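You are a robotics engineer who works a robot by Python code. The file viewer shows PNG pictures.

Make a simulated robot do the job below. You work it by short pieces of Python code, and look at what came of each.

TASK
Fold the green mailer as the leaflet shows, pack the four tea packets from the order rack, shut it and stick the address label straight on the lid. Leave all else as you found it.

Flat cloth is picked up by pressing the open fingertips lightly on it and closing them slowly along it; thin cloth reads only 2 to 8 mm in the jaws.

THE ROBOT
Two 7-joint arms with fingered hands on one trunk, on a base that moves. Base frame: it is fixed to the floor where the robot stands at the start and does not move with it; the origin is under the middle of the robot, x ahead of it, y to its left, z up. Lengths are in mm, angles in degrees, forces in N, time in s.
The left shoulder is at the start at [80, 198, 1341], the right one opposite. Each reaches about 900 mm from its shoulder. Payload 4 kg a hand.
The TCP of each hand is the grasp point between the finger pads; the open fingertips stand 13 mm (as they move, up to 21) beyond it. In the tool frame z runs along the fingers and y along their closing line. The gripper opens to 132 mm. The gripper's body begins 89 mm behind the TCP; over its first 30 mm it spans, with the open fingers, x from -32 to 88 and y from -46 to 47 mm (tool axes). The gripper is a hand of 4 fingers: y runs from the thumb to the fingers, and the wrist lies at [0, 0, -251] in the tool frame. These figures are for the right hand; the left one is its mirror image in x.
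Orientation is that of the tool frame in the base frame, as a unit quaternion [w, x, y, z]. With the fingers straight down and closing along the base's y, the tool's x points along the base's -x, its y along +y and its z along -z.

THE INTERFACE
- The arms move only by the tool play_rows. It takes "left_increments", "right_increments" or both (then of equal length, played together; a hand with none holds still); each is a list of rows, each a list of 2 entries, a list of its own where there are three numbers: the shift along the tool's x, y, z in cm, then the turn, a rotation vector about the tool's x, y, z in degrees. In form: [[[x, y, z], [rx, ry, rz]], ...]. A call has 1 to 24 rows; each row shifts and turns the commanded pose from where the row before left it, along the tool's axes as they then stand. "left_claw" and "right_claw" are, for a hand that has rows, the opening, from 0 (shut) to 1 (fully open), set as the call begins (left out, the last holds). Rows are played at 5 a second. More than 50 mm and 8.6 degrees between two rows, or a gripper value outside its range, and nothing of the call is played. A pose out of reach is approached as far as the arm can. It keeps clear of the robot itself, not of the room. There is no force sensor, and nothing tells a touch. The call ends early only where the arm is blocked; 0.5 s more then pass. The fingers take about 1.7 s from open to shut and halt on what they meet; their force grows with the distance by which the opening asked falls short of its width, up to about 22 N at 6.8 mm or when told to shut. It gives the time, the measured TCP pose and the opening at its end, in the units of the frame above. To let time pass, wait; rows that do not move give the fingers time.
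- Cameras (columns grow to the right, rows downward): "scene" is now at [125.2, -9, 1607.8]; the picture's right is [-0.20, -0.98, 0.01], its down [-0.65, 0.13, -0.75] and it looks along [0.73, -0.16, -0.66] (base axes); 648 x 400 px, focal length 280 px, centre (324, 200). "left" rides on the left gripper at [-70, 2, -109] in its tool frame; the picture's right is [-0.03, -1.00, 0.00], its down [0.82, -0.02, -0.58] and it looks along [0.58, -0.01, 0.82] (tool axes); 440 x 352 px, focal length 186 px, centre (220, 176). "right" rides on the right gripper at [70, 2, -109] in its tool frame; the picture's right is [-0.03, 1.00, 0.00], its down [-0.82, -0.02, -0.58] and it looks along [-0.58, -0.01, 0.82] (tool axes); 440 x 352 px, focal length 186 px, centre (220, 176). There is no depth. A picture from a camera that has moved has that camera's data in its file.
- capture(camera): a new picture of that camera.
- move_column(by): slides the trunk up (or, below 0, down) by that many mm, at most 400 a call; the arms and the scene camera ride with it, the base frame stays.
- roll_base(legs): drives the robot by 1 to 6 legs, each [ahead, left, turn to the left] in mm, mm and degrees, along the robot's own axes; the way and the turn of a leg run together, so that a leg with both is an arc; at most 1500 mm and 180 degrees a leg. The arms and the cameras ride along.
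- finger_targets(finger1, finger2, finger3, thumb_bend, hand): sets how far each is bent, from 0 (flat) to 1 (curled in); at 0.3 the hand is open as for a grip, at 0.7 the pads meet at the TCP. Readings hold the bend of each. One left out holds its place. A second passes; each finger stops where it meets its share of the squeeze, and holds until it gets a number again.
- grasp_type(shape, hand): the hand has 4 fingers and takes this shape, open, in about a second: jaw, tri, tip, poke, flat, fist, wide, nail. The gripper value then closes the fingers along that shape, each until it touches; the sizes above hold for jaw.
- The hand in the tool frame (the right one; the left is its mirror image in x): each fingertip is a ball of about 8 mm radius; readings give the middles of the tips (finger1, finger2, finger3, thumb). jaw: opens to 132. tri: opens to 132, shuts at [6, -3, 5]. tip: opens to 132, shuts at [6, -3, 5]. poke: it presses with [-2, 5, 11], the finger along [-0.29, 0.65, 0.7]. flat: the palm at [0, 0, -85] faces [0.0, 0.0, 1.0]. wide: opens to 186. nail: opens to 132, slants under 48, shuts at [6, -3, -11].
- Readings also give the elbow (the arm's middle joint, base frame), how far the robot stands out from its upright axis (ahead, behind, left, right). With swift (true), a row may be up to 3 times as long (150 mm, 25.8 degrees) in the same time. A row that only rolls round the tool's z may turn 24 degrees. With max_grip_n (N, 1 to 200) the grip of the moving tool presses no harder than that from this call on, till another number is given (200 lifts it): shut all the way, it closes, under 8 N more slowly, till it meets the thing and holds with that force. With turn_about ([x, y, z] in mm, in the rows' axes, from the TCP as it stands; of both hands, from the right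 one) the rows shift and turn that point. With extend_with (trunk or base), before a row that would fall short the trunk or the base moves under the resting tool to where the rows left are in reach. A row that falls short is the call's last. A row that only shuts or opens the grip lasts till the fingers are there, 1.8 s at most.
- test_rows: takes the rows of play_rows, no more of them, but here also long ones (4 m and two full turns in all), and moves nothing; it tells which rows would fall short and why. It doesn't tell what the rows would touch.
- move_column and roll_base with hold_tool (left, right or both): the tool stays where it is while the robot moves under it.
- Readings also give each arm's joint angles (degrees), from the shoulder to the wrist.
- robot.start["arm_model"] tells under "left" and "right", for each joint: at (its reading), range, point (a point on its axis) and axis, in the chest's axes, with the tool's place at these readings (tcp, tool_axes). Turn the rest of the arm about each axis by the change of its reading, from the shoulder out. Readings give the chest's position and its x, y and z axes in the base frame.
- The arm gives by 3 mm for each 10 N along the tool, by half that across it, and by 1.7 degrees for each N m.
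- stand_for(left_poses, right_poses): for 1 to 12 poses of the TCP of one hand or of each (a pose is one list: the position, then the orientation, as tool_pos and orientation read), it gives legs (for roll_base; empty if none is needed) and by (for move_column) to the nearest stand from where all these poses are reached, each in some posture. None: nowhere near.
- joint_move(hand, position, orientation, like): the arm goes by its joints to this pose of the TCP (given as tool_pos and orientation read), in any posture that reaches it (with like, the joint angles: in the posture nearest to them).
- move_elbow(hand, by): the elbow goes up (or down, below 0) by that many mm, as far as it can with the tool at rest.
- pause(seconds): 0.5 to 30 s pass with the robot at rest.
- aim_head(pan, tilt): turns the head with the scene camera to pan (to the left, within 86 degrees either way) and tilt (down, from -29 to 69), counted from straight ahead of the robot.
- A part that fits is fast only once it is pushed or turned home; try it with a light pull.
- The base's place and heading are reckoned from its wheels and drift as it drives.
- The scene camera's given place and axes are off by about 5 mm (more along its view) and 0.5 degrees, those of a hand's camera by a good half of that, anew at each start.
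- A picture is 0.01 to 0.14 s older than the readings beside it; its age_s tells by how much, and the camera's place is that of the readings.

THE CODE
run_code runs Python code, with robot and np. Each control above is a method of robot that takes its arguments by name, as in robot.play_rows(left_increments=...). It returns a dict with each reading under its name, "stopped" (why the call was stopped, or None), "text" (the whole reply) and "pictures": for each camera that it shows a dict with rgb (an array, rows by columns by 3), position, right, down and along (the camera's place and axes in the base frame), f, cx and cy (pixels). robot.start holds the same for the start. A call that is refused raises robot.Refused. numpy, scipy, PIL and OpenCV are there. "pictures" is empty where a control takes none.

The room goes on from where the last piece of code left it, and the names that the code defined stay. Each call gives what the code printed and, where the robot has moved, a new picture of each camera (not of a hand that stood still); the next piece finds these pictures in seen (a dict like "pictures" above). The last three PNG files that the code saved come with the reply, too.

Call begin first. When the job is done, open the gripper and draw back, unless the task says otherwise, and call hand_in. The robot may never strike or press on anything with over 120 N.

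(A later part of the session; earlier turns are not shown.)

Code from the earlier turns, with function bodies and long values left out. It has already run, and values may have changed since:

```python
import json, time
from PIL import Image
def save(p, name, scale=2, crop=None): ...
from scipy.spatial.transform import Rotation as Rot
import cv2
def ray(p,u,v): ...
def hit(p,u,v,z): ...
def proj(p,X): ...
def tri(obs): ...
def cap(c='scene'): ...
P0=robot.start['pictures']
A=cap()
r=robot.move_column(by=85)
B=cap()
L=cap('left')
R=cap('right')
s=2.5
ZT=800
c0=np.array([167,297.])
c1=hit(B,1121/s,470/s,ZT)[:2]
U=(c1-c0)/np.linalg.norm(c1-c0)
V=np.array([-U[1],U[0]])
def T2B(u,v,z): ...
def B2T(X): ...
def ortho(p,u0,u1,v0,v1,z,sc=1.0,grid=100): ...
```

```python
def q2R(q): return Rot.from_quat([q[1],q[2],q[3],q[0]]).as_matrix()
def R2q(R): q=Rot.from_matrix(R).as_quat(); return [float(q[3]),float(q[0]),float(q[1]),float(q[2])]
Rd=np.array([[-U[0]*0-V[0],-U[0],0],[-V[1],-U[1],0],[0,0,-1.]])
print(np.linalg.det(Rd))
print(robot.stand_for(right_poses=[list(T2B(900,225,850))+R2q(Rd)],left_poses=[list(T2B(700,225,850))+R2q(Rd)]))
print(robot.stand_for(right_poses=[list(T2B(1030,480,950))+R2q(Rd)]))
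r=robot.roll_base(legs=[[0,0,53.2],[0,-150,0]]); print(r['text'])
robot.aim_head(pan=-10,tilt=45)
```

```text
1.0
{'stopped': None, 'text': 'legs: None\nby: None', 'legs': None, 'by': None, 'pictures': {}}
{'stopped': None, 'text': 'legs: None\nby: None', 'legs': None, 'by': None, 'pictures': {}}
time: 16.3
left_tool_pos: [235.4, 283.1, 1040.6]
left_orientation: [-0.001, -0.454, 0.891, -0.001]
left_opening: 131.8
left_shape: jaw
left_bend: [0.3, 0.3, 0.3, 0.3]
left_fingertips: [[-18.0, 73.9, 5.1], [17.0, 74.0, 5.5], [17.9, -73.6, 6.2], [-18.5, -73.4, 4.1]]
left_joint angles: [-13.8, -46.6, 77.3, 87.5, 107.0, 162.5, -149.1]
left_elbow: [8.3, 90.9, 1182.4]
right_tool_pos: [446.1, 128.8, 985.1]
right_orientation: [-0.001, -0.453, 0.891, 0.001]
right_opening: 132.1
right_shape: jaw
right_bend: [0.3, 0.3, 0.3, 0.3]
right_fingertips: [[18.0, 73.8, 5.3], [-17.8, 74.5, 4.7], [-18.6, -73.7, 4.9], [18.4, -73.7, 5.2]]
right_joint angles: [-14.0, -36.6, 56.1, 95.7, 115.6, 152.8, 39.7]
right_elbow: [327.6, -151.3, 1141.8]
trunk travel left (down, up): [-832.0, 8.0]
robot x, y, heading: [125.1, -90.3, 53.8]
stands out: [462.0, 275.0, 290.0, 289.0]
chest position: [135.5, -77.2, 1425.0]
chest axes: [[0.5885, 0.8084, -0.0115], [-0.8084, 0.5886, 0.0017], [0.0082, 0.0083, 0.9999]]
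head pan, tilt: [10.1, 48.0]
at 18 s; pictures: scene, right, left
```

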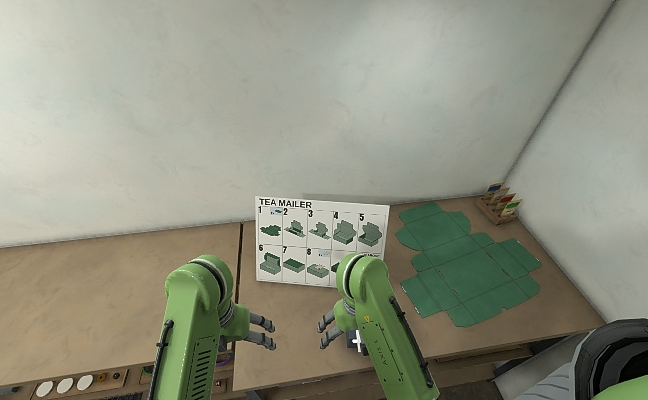

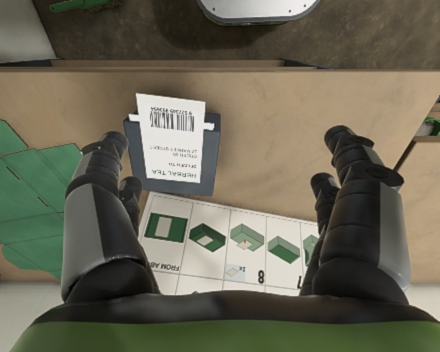

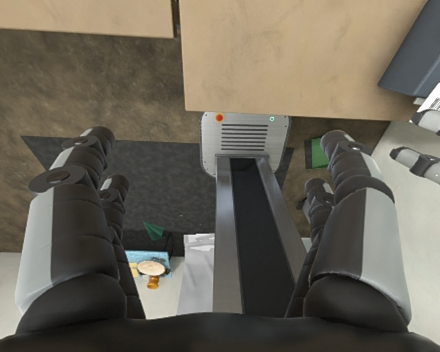

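```python
from scipy.optimize import least_squares
AM=robot.start['arm_model']
ST={}
def upd(r):
    for k,v in r.items():
        if k not in('pictures','text'): ST[k]=v
    return r
upd(r)
def rotm(ax,a):
    x,y,z=ax; c=np.cos(a); s_=np.sin(a); C=1-c
    return np.array([[c+x*x*C,x*y*C-z*s_,x*z*C+y*s_],[y*x*C+z*s_,c+y*y*C,y*z*C-x*s_],[z*x*C-y*s_,z*y*C+x*s_,c+z*z*C]])
MOD={}
for h in('left','right'):
    m=AM[h]; ax=np.array(m['axis']); ax/=np.linalg.norm(ax,axis=1)[:,None]
    Rt=np.array(m['tool_axes']).T; u_,_,vt=np.linalg.svd(Rt); 
    MOD[h]=dict(at=np.array(m['at']),rng=np.array(m['range']),pt=np.array(m['point']),ax=ax,tcp=np.array(m['tcp']),R=u_@vt)
def fk_c(h,q,full=False):
    m=MOD[h]; R=np.eye(3); t=np.zeros(3); pts=[];axs=[]
    for i in range(7):
        pts.append(R@m['pt'][i]+t); axs.append(R@m['ax'][i])
        Ri=rotm(m['ax'][i],np.radians(q[i]-m['at'][i]))
        t=t+R@(m['pt'][i]-Ri@m['pt'][i]); R=R@Ri
    if full: return R@m['tcp']+t,R@m['R'],np.array(pts),np.array(axs)
    return R@m['tcp']+t,R@m['R']
def chest(): return np.array(ST['chest position']),np.array(ST['chest axes']).T
def fk(h,q,ch=None):
    cp,cR=ch or chest(); p,R,pts,_=fk_c(h,q,True)
    return cp+cR@p,cR@R,cp+pts@cR.T
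def pose(h): return np.array(ST[h+'_tool_pos']),q2R(ST[h+'_orientation'])
for h in MOD:
    p,R,pts=fk(h,ST[h+'_joint angles']); print(p,pose(h)[0],np.degrees(Rot.from_matrix(R.T@pose(h)[1]).as_rotvec()),pts)
def ik(h,p,R,q0,ch=None,margin=3,iters=60):
    cp,cR=ch or chest(); pt=cR.T@(np.array(p)-cp); Rt=cR.T@R
    m=MOD[h]; lo=m['rng'][:,0]+margin; hi=m['rng'][:,1]-margin
    q=np.clip(np.array(q0,float),lo,hi)
    for it in range(iters):
        pp,RR,pts,axs=fk_c(h,q,True)
        e=np.r_[pt-pp,200*Rot.from_matrix(Rt@RR.T).as_rotvec()]
        if np.linalg.norm(e)<0.3: break
        J=np.vstack([np.cross(axs,pp-pts).T,200*axs.T])
        free=np.ones(7,bool)
        for k in range(3):
            Jf=J*free; dq=np.degrees(Jf.T@np.linalg.solve(Jf@Jf.T+(10**2)*np.eye(6),e))
            bad=((q<=lo+1e-6)&(dq<0))|((q>=hi-1e-6)&(dq>0))
            if not bad.any(): break
            free&=~bad
        n=np.abs(dq).max()
        if n>15: dq*=15/n
        q=np.clip(q+dq,lo,hi)
    return q,np.linalg.norm(e)
rng=np.random.default_rng(0)
def ik_all(h,p,R,ch=None,n=20,margin=3):
    out=[]
    m=MOD[h]
    for i in range(n):
        q0=rng.uniform(m['rng'][:,0],m['rng'][:,1]); q0[0]*=0.3; q0[1]*=0.5
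        q,e=ik(h,p,R,q0,ch,margin)
        if e<1: out.append(q)
    return out
t0=time.time()
for h in MOD:
    for q in ik_all(h,*pose(h)): print(h,q)
print(time.time()-t0)
```

```text
[ 236.28  275.3  1043.22] [ 235.4  283.1 1040.6] [ 0.42  0.35 -0.01] [[  24.62   92.67 1525.4 ]
 [  23.67   92.68 1425.4 ]
 [ -70.58   14.01 1310.83]
 [  17.55   89.21 1184.08]
 [  96.46  155.76 1197.76]
 [ 237.08  273.63 1294.54]
 [ 236.87  274.04 1224.53]]
[446.65 122.86 986.6 ] [446.1 128.8 985.1] [0.2  0.35 0.06] [[ 343.92 -139.85 1522.63]
 [ 343.11 -139.81 1422.63]
 [ 304.31 -232.63 1288.1 ]
 [ 336.81 -149.18 1141.56]
 [ 375.83  -53.08 1150.19]
 [ 447.1   120.85 1237.91]
 [ 446.93  121.4  1167.91]]
left [ -12.05  -51.65   85.96   79.67  118.21  150.51 -139.96]
left [ -12.05  -48.51   81.51   82.91   67.16 -155.68  169.  ]
left [ -12.05  -49.4    82.81   81.94  115.13  154.12 -143.03]
left [ -12.06  -46.6    78.93   84.72  110.51  159.31 -147.63]
left [ -12.05  -48.51   81.53   82.89   67.15 -155.68  169.  ]
left [ -12.05  -48.49   81.43   83.     67.16 -155.7   169.  ]
left [ -12.05  -45.81   77.71   85.62  109.06  160.89 -149.08]
right [ -14.64  -56.12   89.18   69.2    45.28 -127.78  -29.81]
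right [ -14.64  -34.87   55.5    94.56   64.73 -153.85  -10.4 ]
right [-14.64 -30.67  48.71  99.24 108.83 160.28  33.69]
right [-14.65 -57.84  92.    66.84 135.39 125.74  60.32]
right [ -14.63  -55.27   87.85   70.24   45.89 -128.73  -29.21]
right [ -14.64  -43.45   69.1    84.73   55.57 -142.58  -19.54]
right [ -14.64  -35.06   55.78   94.34   64.44 -153.47  -10.7 ]
right [ -14.65  -41.96   66.75   86.47   57.01 -144.43  -18.11]
0.5307023525238037
at 18 s; pictures: none, as the robot has not moved
```

```python
from scipy.spatial.transform import Slerp
CMD={h:pose(h) for h in('left','right')}
def sync(h=None):
    for k in ([h] if h else ('left','right')): CMD[k]=pose(k)
def ang(Ra,Rb): return np.degrees(np.linalg.norm(Rot.from_matrix(Ra.T@Rb).as_rotvec()))
def interp(a,b,n):
    rv=Rot.from_matrix(a[1].T@b[1]).as_rotvec()
    return [(a[0]+(b[0]-a[0])*i/n,a[1]@Rot.from_rotvec(rv*i/n).as_matrix()) for i in range(1,n+1)]
def nsteps(a,b,mm,deg): return max(1,int(np.ceil(max(np.linalg.norm(b[0]-a[0])/mm,ang(a[1],b[1])/deg)-1e-6)))
def mkrows(start,ps):
    rows=[];a=start
    for b in ps:
        rows.append([(a[1].T@(b[0]-a[0])/10).tolist(),np.degrees(Rot.from_matrix(a[1].T@b[1]).as_rotvec()).tolist()]); a=b
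    return rows
def fixw(w,h,prev):
    if isinstance(w,tuple): p,R=w
    else: p,R=w,None
    return (np.array(prev[0] if p is None else p,float),prev[1] if R is None else R)
LAST={}
def report(hs=('left','right')):
    for h in hs:
        p,R=pose(h); c=CMD[h]
        print(h,'T',B2T(p),'err',B2Td(p-c[0]),'rot %.1f'%ang(R,c[1]),'open',ST[h+'_opening'],'q',np.round(ST[h+'_joint angles']).astype(int).tolist())
def B2Td(d): return np.array([d[:2]@U,d[:2]@V,d[2]])
def go(left=None,right=None,mm=30,deg=7,lc=None,rc=None,quiet=False,**kw):
    W={'left':left,'right':right}; hs=[h for h in W if W[h] is not None]
    for h in hs:
        if not isinstance(W[h],list): W[h]=[W[h]]
    n=max(len(W[h]) for h in hs); path={h:[] for h in hs}; cur={h:CMD[h] for h in hs}
    for i in range(n):
        tg={h:(fixw(W[h][i],h,cur[h]) if i<len(W[h]) else cur[h]) for h in hs}
        k=max(nsteps(cur[h],tg[h],mm,deg) for h in hs)
        for h in hs: path[h]+=interp(cur[h],tg[h],k); cur[h]=tg[h]
    N=len(path[hs[0]]); ok=True
    for i in range(0,N,24):
        args=dict(kw)
        for h in hs:
            args[h+'_increments']=mkrows(CMD[h],path[h][i:i+24])
            c={'left':lc,'right':rc}[h]
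            if c is not None: args[h+'_claw']=c
        r=upd(robot.play_rows(**args)); LAST['r']=r
        for h in hs: CMD[h]=path[h][i:i+24][-1]
        if r['stopped']:
            print('STOPPED',r['stopped']); ok=False; report(hs)
            for h in hs: sync(h)
            return False
    if not quiet: report(hs)
    return ok
def TR(): return np.array([[U[0],V[0],0],[U[1],V[1],0],[0,0,1.]])
def unit(v): v=np.array(v,float); return v/np.linalg.norm(v)
def ori(z,y=None,x=None):
    # tool axes given in table frame
    z=unit(z)
    if y is not None:
        y=np.array(y,float); y=unit(y-z*(y@z)); x=np.cross(y,z)
    else:
        x=np.array(x,float); x=unit(x-z*(x@z)); y=np.cross(z,x)
    return TR()@np.stack([x,y,z],1)
CAMP={'right':np.array([70,2,-109.]),'left':np.array([-70,2,-109.])}
tl=B2T([495.79,603.31,1072.09]);tr_=B2T([771.56,290.04,1057.49]);bl=B2T([381.29,504.15,821.91])
ex=unit(tr_-tl); ey=unit(bl-tl); nn=np.cross(ex,ey); nn=unit(nn); print(tl,tr_,bl,nn)
fw=unit([nn[0],nn[1],0]); th=np.radians(22)
Rl=ori(fw*np.sin(th)+np.array([0,0,-np.cos(th)]),y=-ex)
def leaf_pose(a,b,d=200):
    c=tl+ex*a+ey*b-nn*d
    return (T2B(*c)-Rl@CAMP['right'],Rl)
print(B2T(leaf_pose(290,100)[0]))
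go(left=pose('left')[0]+TR()@np.array([-120,-40,0]))
go(right=leaf_pose(290,90,230))
save(np.rot90(cap('right')['rgb'],2),'a.png',3)
```

```text
[  80.26  442.14 1072.09] [ 488.64  356.05 1057.49] [ 47.82 294.18 821.91] [ 0.16  0.84 -0.52]
[ 344.83  266.64 1005.08]
left T [ -29.63   -2.27 1039.7 ] err [27.25  7.95 -0.9 ] rot 0.1 open 131.8 q [6, -59, 80, 94, 116, 153, -160]
right T [ 342.12  244.63 1027.9 ] err [ 0.95 -1.84 -1.27] rot 0.4 open 132.1 q [-9, -2, 35, 88, 129, 124, 67]
at 22 s; pictures: scene, right, left, a.png
```

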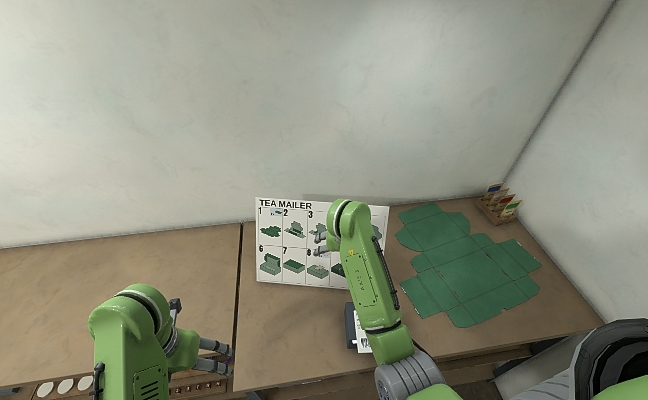

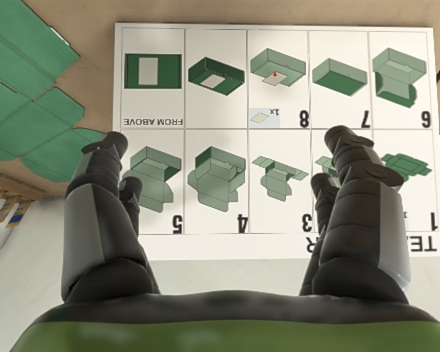

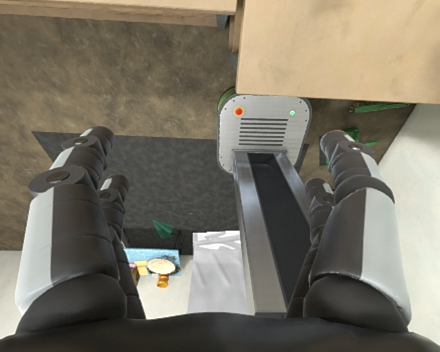

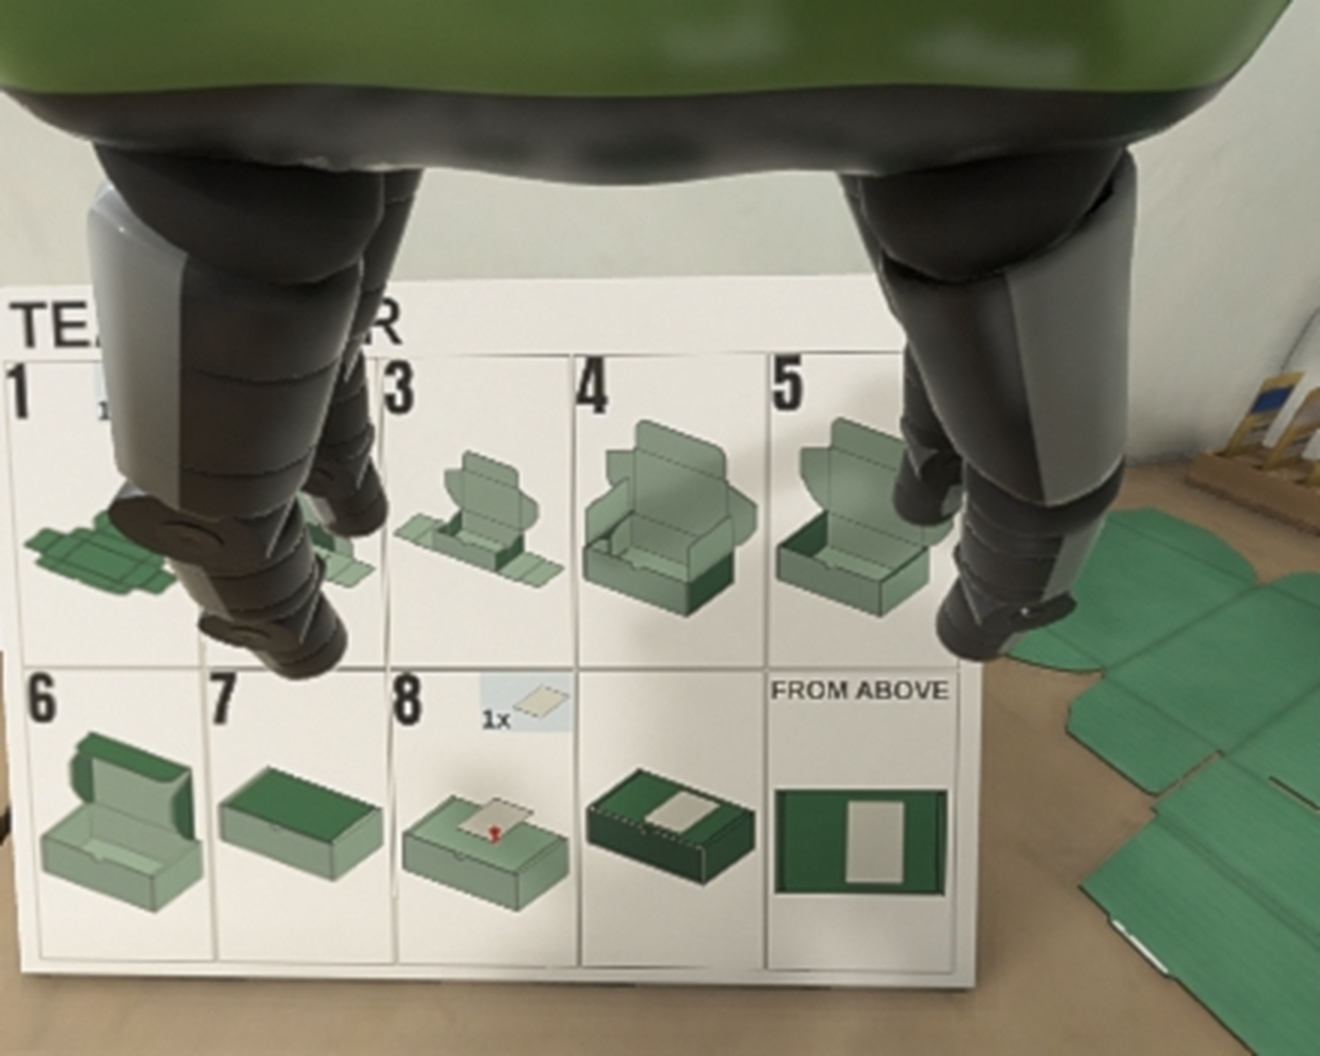

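```python
print(LAST['r']['text']); print(LAST['r'].keys())
tgt=CMD['left']; sync('left')
print(robot.test_rows(left_increments=mkrows(CMD['left'],[tgt]))['text'])
pics=[]
for a,b in [(130,110),(290,110),(340,170)]:
    go(right=leaf_pose(a,b,185)); pics.append(cap('right'))
for i,pp in enumerate(pics): save(np.rot90(pp['rgb'],2)[90:],'abc'[i]+'.png',3.5)
```

```text
time: 22.2
left_tool_pos: [142.0, 313.3, 1039.9]
left_orientation: [0.0, -0.454, 0.891, -0.001]
left_opening: 131.8
left_shape: jaw
left_bend: [0.3, 0.3, 0.3, 0.3]
left_fingertips: [[-18.0, 73.9, 5.1], [17.0, 74.0, 5.5], [17.9, -73.6, 6.2], [-18.5, -73.4, 4.1]]
left_joint angles: [5.7, -58.9, 80.1, 94.0, 116.0, 152.8, -159.8]
left_elbow: [-13.5, 48.2, 1197.3]
right_tool_pos: [587.5, 288.4, 1027.9]
right_orientation: [0.179, -0.341, 0.92, 0.07]
right_opening: 132.1
right_shape: jaw
right_bend: [0.3, 0.3, 0.3, 0.3]
right_fingertips: [[18.0, 73.8, 5.3], [-17.8, 74.5, 4.7], [-18.6, -73.7, 4.9], [18.4, -73.7, 5.2]]
right_joint angles: [-9.4, -2.0, 35.1, 88.0, 128.8, 123.7, 66.7]
right_elbow: [383.2, -37.6, 1136.0]
right joints allow a turn about the tool's z of: [110.0, -250.0]
trunk travel left (down, up): [-837.0, 3.0]
robot x, y, heading: [124.9, -90.1, 53.9]
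stands out: [626.0, 275.0, 305.0, 276.0]
chest position: [133.4, -74.1, 1429.5]
chest axes: [[0.5884, 0.8085, -0.0122], [-0.8085, 0.5884, -0.0001], [0.0071, 0.0099, 0.9999]]
head pan, tilt: [-10.1, 44.9]
dict_keys(['stopped', 'text', 'time', 'left_tool_pos', 'left_orientation', 'left_opening', 'left_shape', 'left_bend', 'left_fingertips', 'left_joint angles', 'left_elbow', 'right_tool_pos', 'right_orientation', 'right_opening', 'right_shape', 'right_bend', 'right_fingertips', 'right_joint angles', 'right_elbow', "right joints allow a turn about the tool's z of", 'trunk travel left (down, up)', 'robot x, y, heading', 'stands out', 'chest position', 'chest axes', 'head pan, tilt', 'pictures'])
left hand would fall short: row 1 (row 1: the arm would meet the robot's body; short by 28.0 mm and 0.0 degrees; no clear posture reaches the last pose from here; it does with the base 71.0 mm ahead and 71.0 to the left; it does with the tool turned by [-2.0, 15.0, 0.0] degrees about the base axes; with extend_with the robot looks for a place from which the rows are in reach)
left fingertips at the last pose, as now bent (base frame): [[67.0, 381.0, 1035.0], [45.0, 352.0, 1035.0], [165.0, 265.0, 1035.0], [186.0, 294.0, 1035.0]]
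right T [187.58 306.23 993.4 ] err [-2.05 -0.94 -0.95] rot 0.4 open 132.1 q [-26, 22, 20, 66, 131, 109, 92]
right T [344.67 272.99 989.6 ] err [-1.43 -1.2   0.84] rot 0.3 open 132.1 q [-8, 4, 28, 82, 136, 113, 73]
right T [386.47 231.69 936.8 ] err [-1.86 -1.84  1.12] rot 0.2 open 132.1 q [-3, -4, 24, 88, 142, 104, 73]
at 28 s; pictures: scene, right, a.png, b.png, c.png
```

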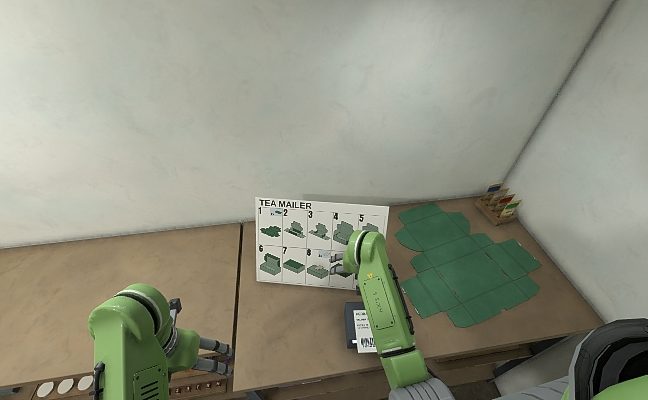

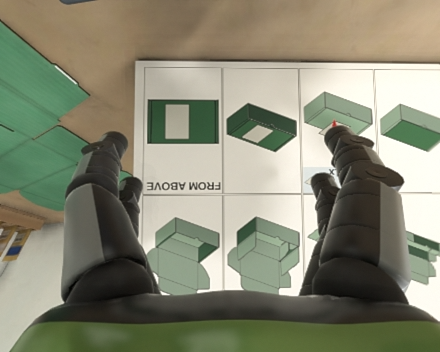

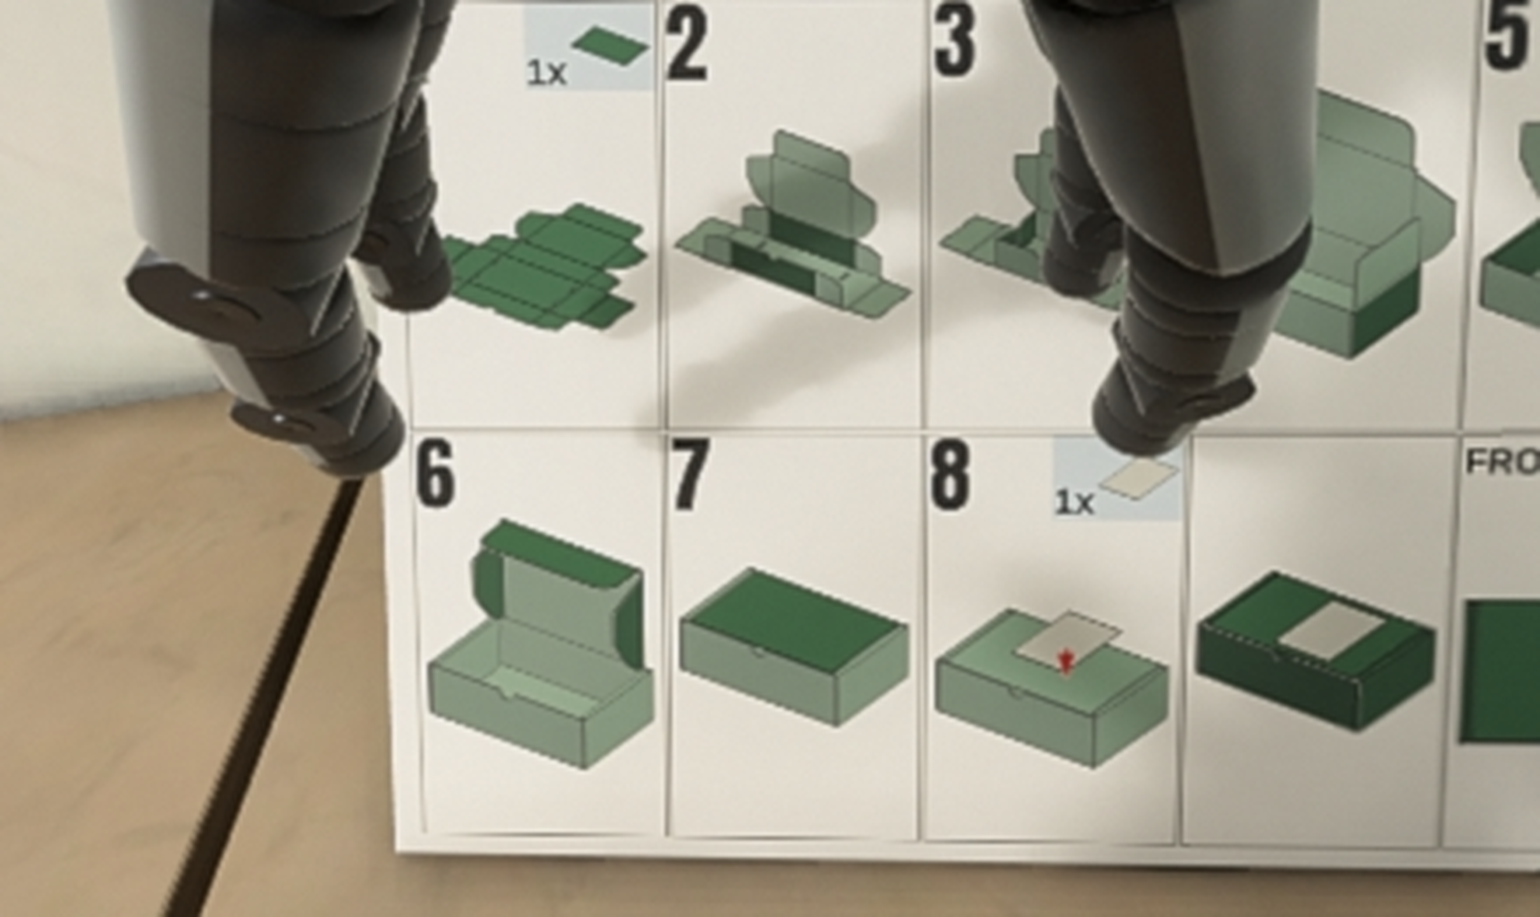

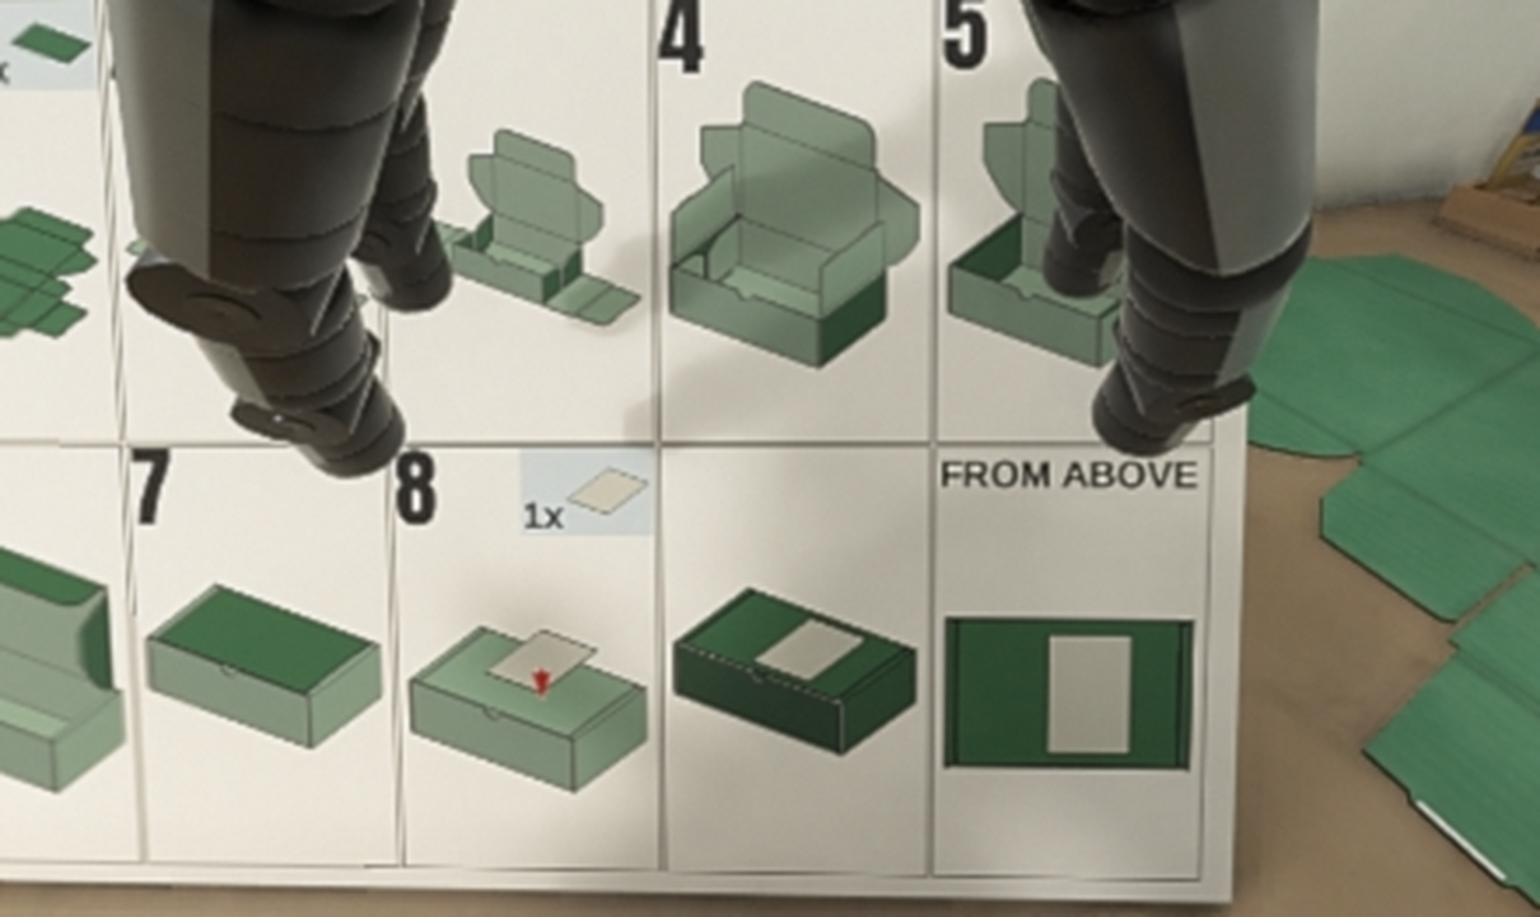

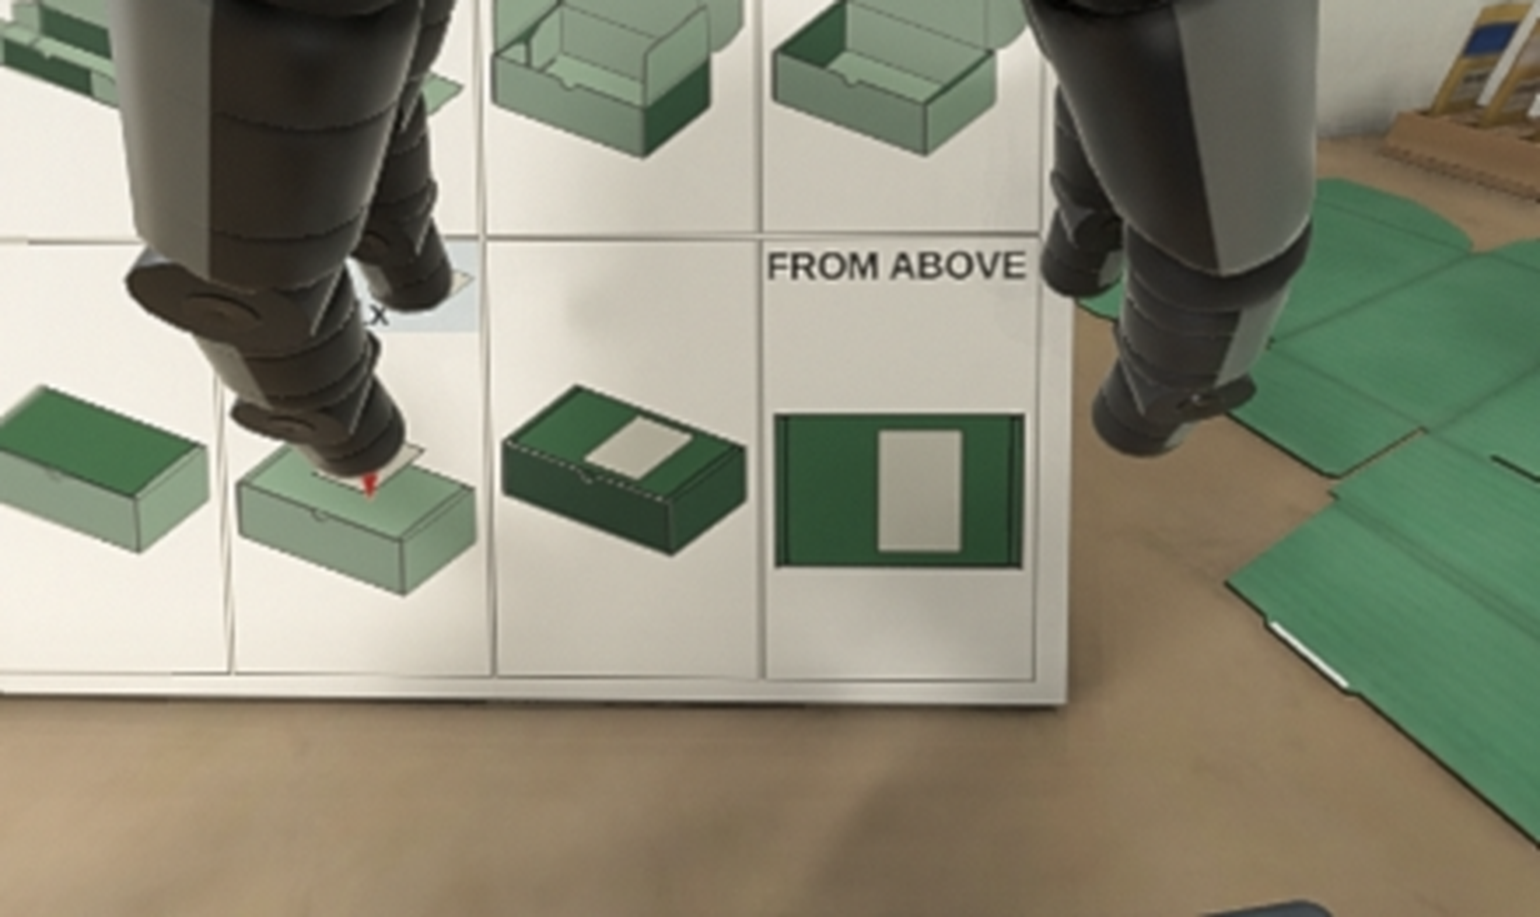

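```python
LEAF=pics
def torobot(p,rb):
    a=np.radians(rb[2]); Rz=rotm([0,0,1],a); q=dict(p)
    q['position']=Rz.T@(p['position']-np.array([rb[0],rb[1],0]))
    for k in('right','down','along'): q[k]=Rz.T@p[k]
    return q
L2=cap('left'); save(L2,'c.png',2.5)
L2r=torobot(L2,ST['robot x, y, heading'])
print(tri([(P0['left'],219,124),(L,219,118),(L2r,238,111)]))
go(right=[T2B(400,150,1010),(T2B(620,120,1000),ori([0.15,0.1,-1],y=[-0.8,0.6,0]))])
M1=cap('right'); save(np.rot90(M1['rgb'],2),'a.png',3)
Image.fromarray(ortho(M1,450,1150,0,620,ZT,2)).save('b.png')
```

```text
(array([141.24, 128.89, 236.28]), [[-0.2, -0.7], [-0.2, -0.0], [0.4, 0.7]])
right T [617.04 119.4  999.7 ] err [-2.96 -0.6  -0.3 ] rot 0.2 open 132.1 q [30, -9, 42, 85, 122, 139, 43]
at 31 s; pictures: scene, right, c.png, a.png, b.png
```

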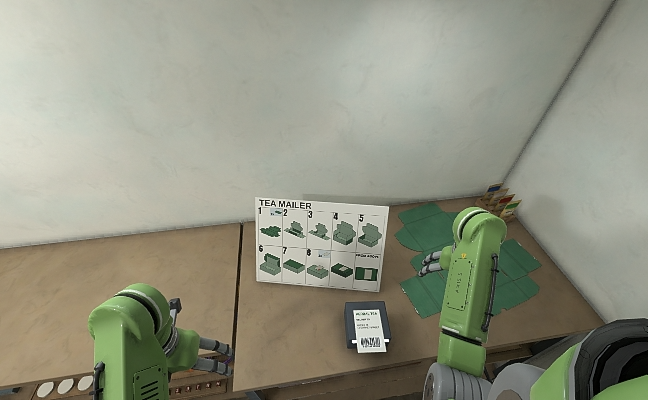

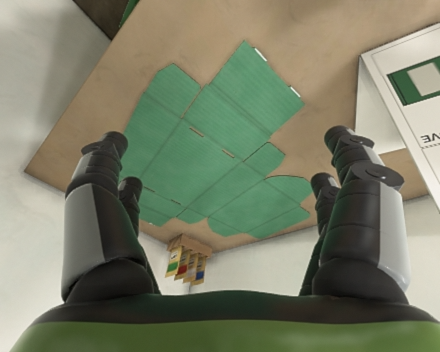

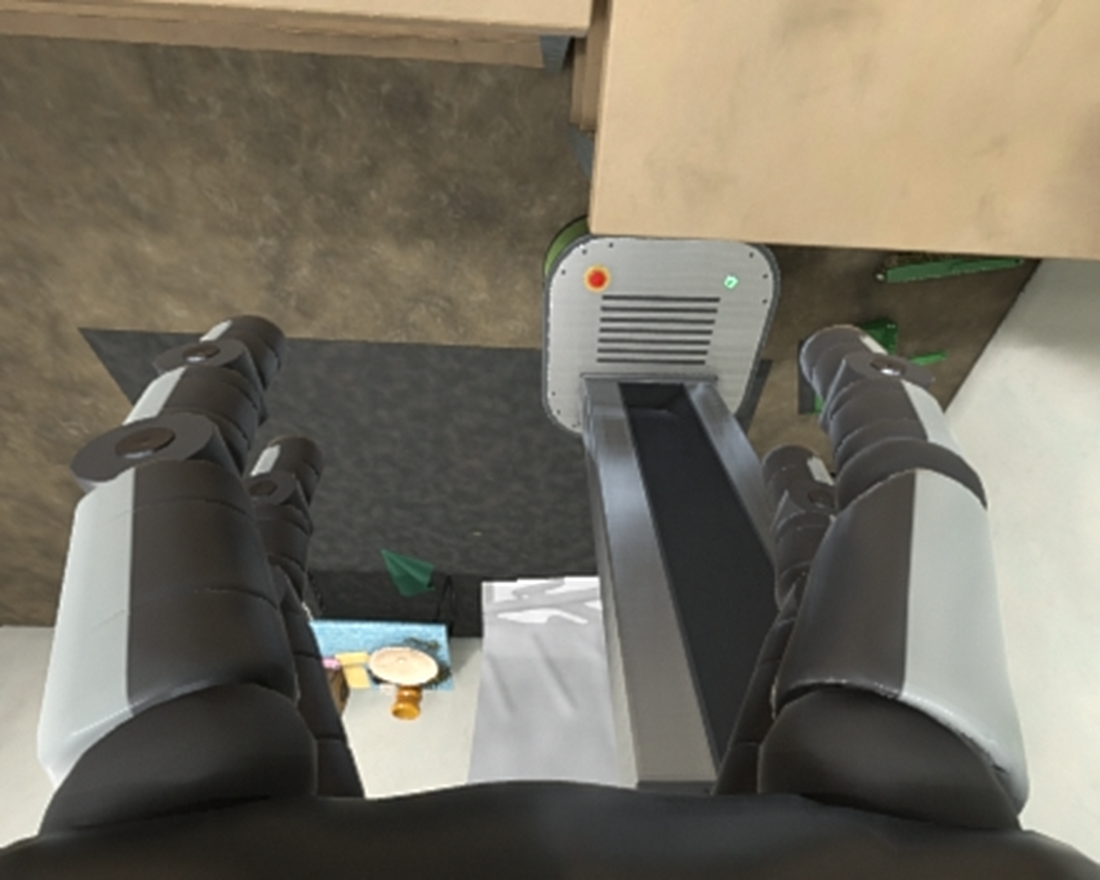

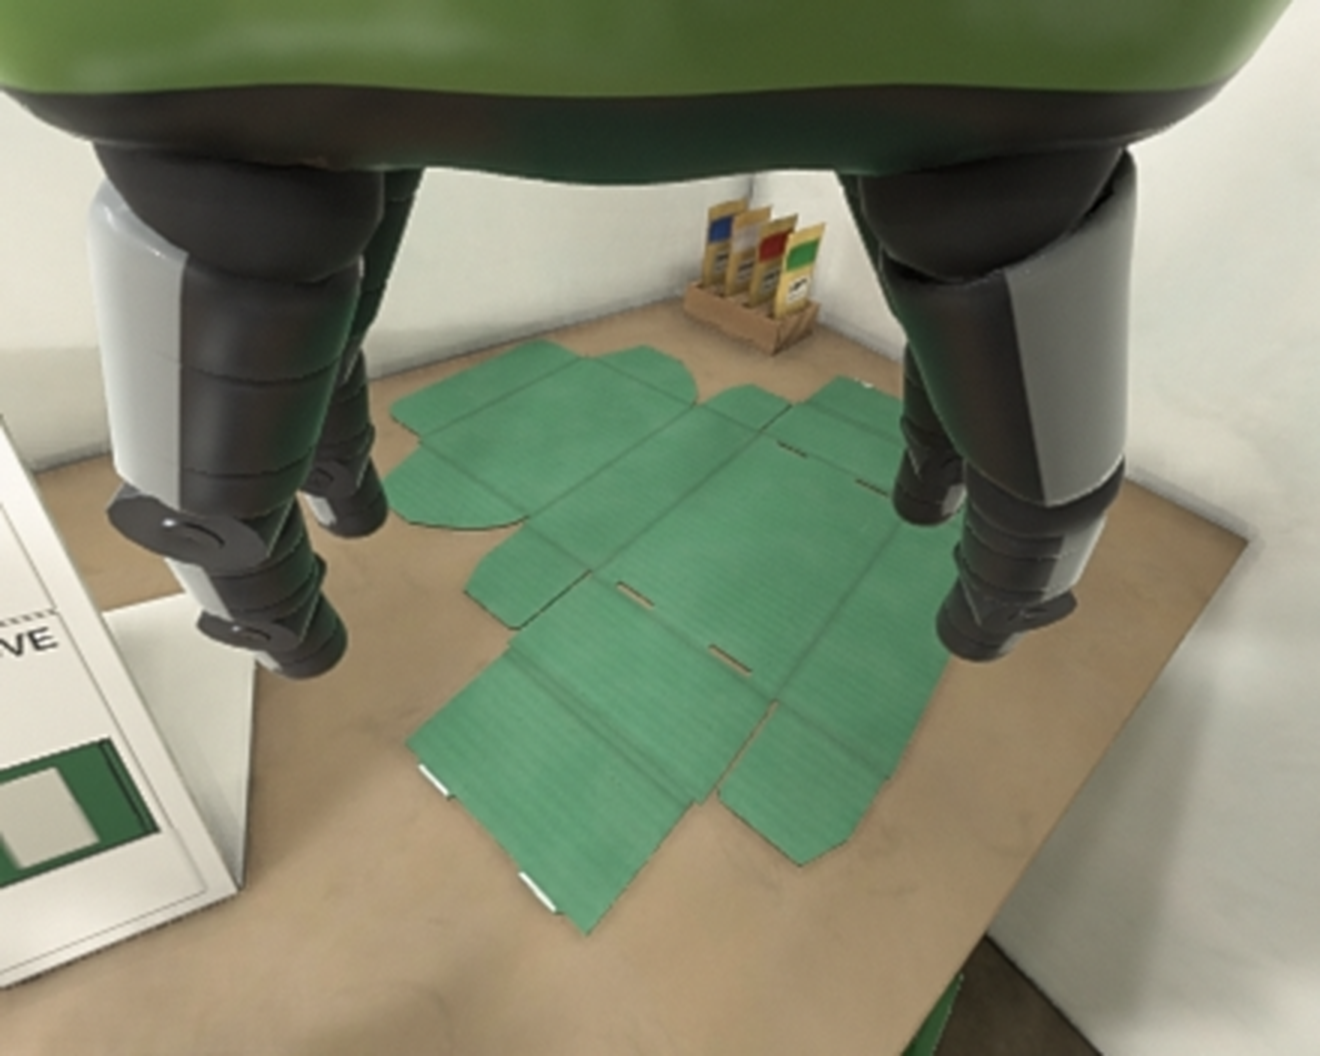

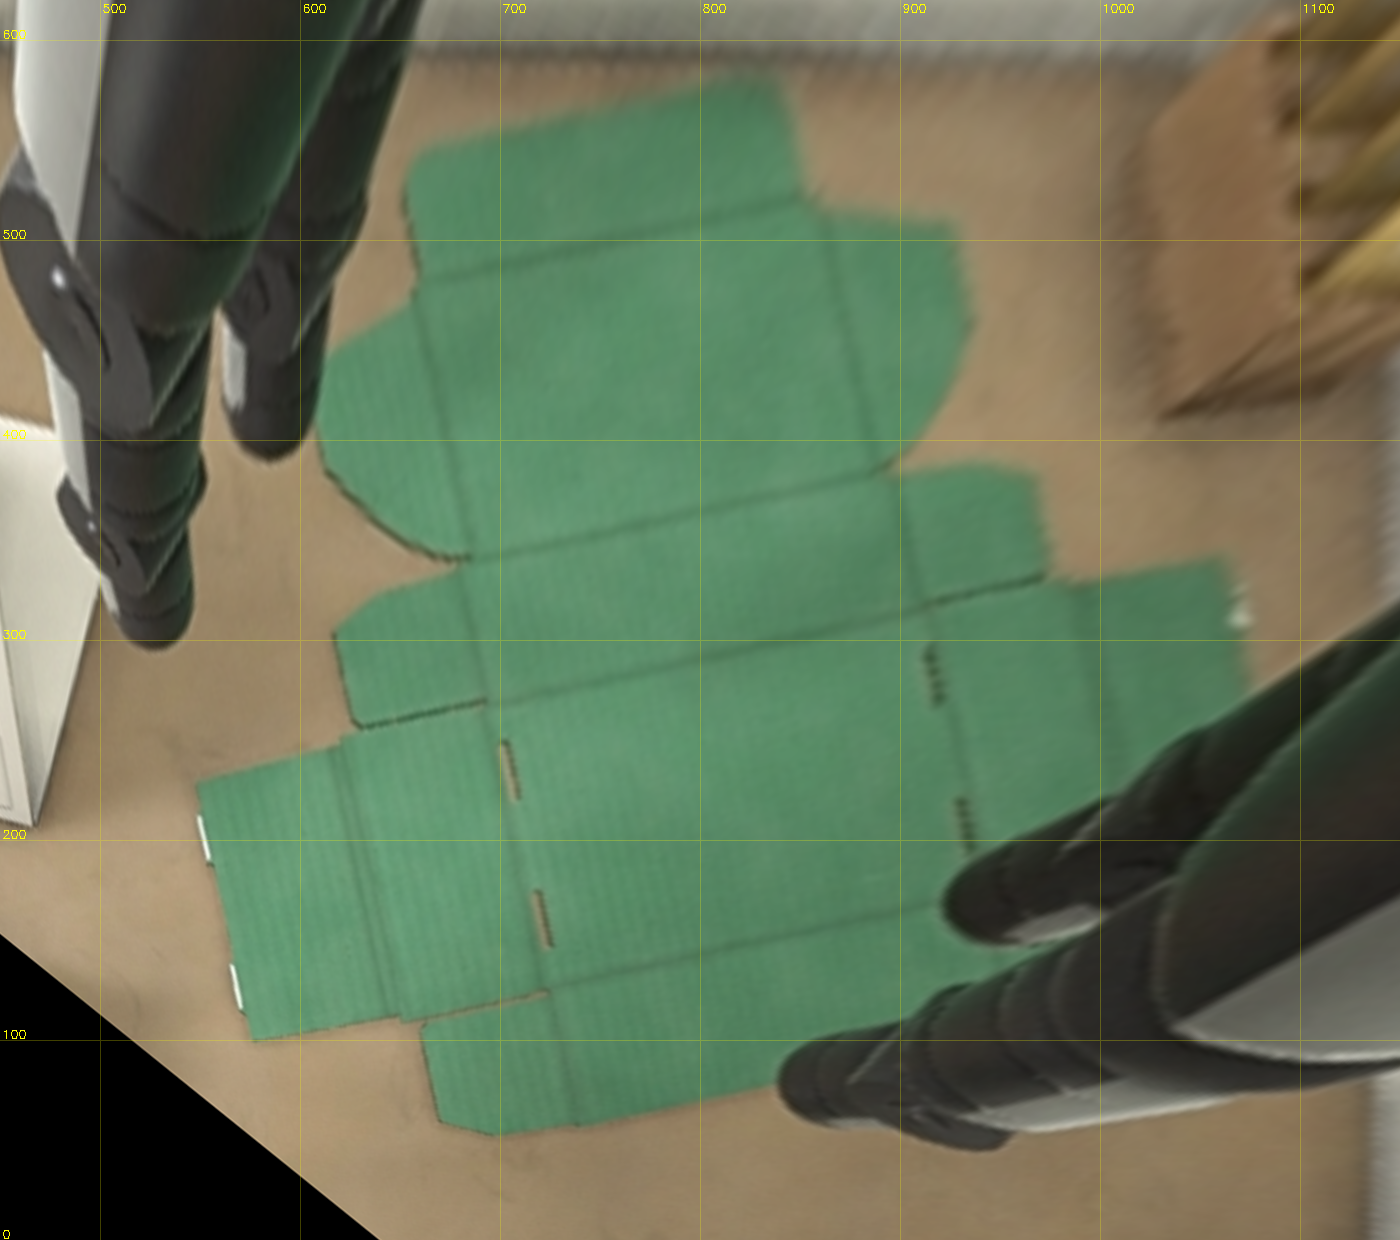

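```python
RD=ori([0,0,-1],y=[-1,0,0])
go(right=(T2B(450,0,1030),RD))
def base(): 
    x,y,a=ST['robot x, y, heading']; t=B2T([x,y,0]); return np.array([t[0],t[1],a-np.degrees(np.arctan2(U[1],U[0]))])
def roll(legs,**kw):
    r=upd(robot.roll_base(legs=legs,**kw)); sync(); print('stopped',r['stopped'],'base',base()); return r
print(base())
roll([[0,-120,0]])
go(right=(pose('right')[0],ori([0,-0.35,-1],y=[-1,0,0])))
R=cap('right'); L=cap('left')
Image.fromarray(np.hstack([ortho(R,0,1200,-900,300,0,0.65),ortho(L,0,1200,-900,300,0,0.65)])).save('a.png')
Image.fromarray(np.hstack([ortho(R,0,1200,-900,300,225,0.65),ortho(L,0,1200,-900,300,225,0.65)])).save('b.png')
```

```text
STOPPED stopped in row 7 (right hand): the arm was blocked (arm near the robot's body); the commanded pose is now the measured one
right T [ 500.65   36.77 1021.4 ] err [50.65 36.77 -8.6 ] rot 12.2 open 132.1 q [21, -39, 63, 95, 111, 157, 13]
[ 197.87 -335.48   90.64]
stopped None base [ 311.67 -334.64   90.94]
right T [ 615.57   37.44 1021.7 ] err [-3.26  0.69  0.9 ] rot 2.1 open 132.1 q [18, -37, 97, 43, 99, 165, -3]
at 37 s; pictures: scene, right, left, a.png, b.png
```

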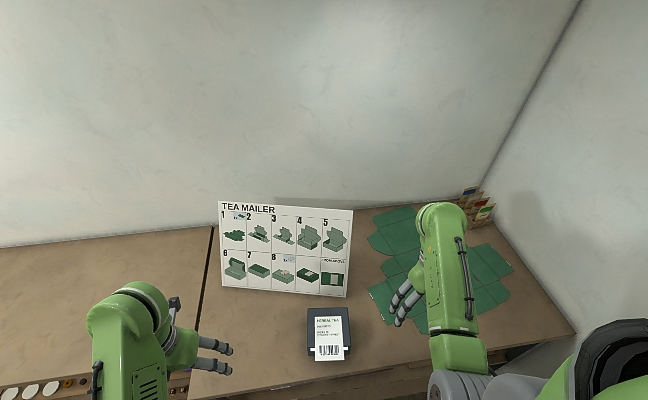

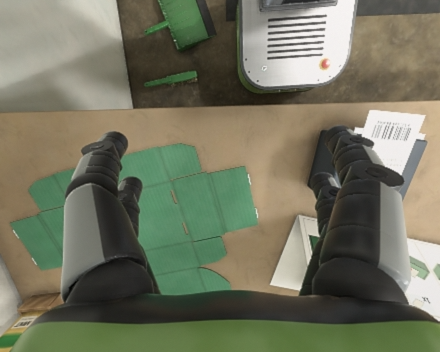

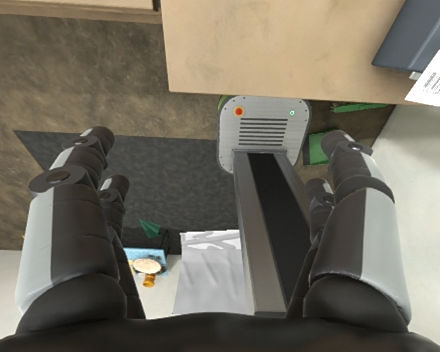

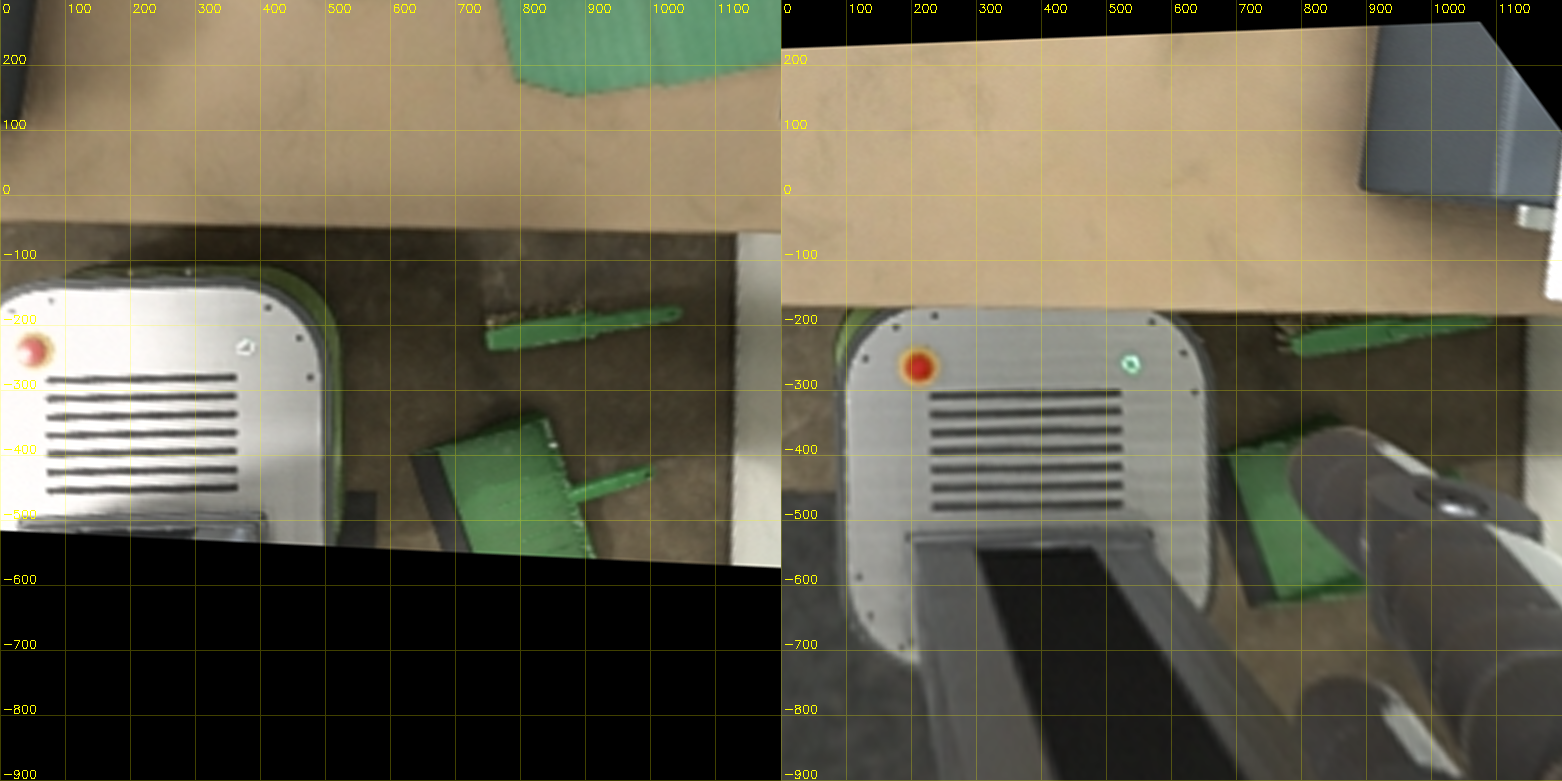

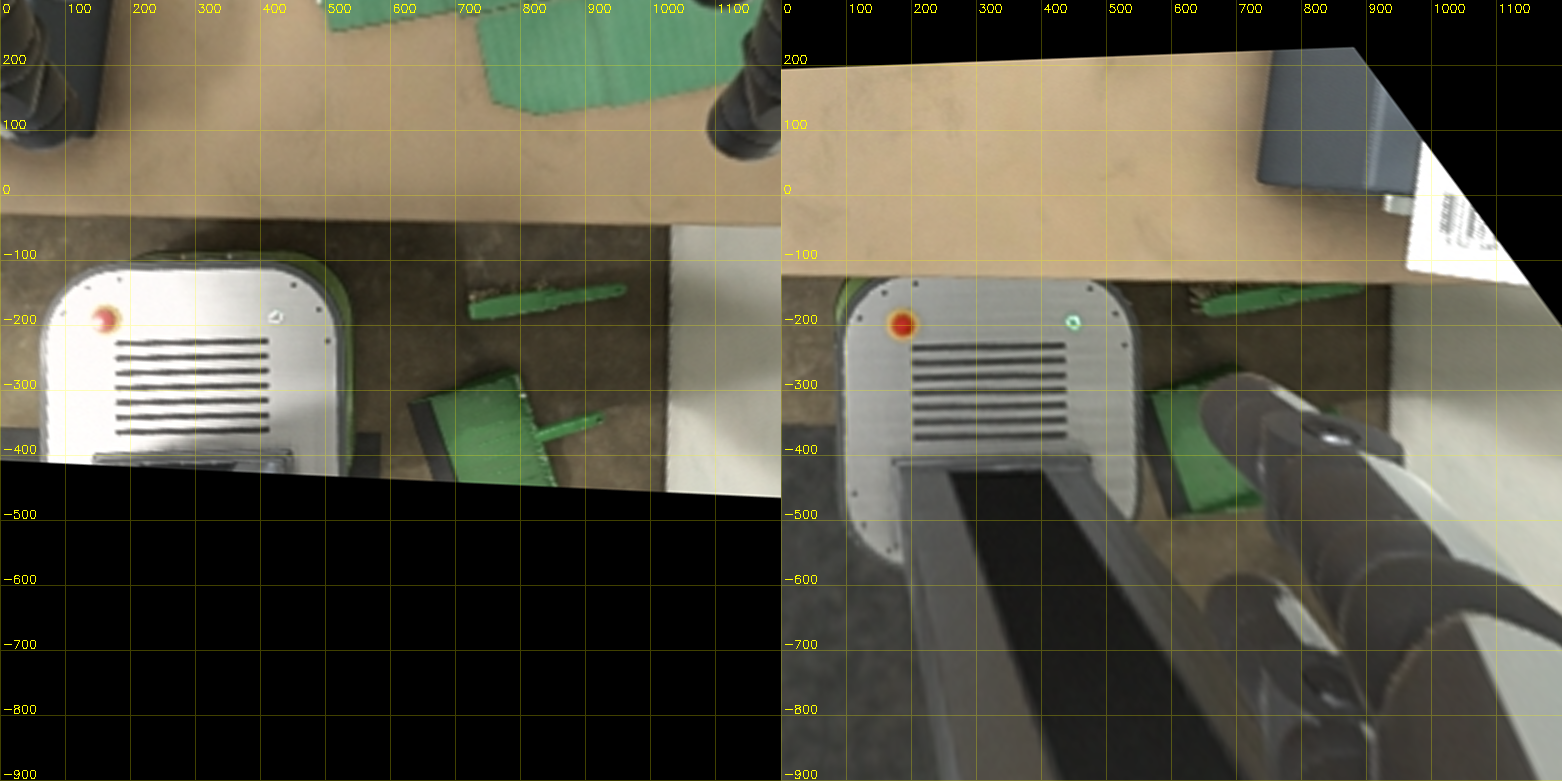

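```python
go(right=(T2B(600,60,1020),ori([0,-0.1,-1],y=[-1,0,0])))
def base_to(u,v,a):
    b=base(); 
    if abs(a-b[2])>0.7: roll([[0,0,a-b[2]]]); b=base()
    t=np.radians(b[2]); d=np.array([u,v])-b[:2]
    roll([[float(d@[np.cos(t),np.sin(t)]),float(d@[-np.sin(t),np.cos(t)]),0]])
base_to(365,-320,62)
report()
R=cap('right'); L=cap('left')
Image.fromarray(np.hstack([ortho(R,100,1100,-800,200,0,0.7),ortho(L,100,1100,-800,200,0,0.7)])).save('a.png')
```

```text
right T [ 596.26   60.97 1021.4 ] err [-3.74  0.97  1.4 ] rot 2.1 open 132.1 q [16, -41, 84, 69, 113, 154, 10]
stopped None base [ 313.1  -332.2    62.84]
stopped None base [ 363.93 -326.58   62.84]
left T [ 326.1    78.69 1041.3 ] err [0. 0. 0.] rot 0.0 open 131.8 q [4, -59, 83, 91, 114, 155, -160]
right T [ 805.02 -106.53 1017.2 ] err [0. 0. 0.] rot 0.0 open 132.1 q [17, -38, 83, 67, 114, 154, 10]
at 41 s; pictures: scene, right, left, a.png
```

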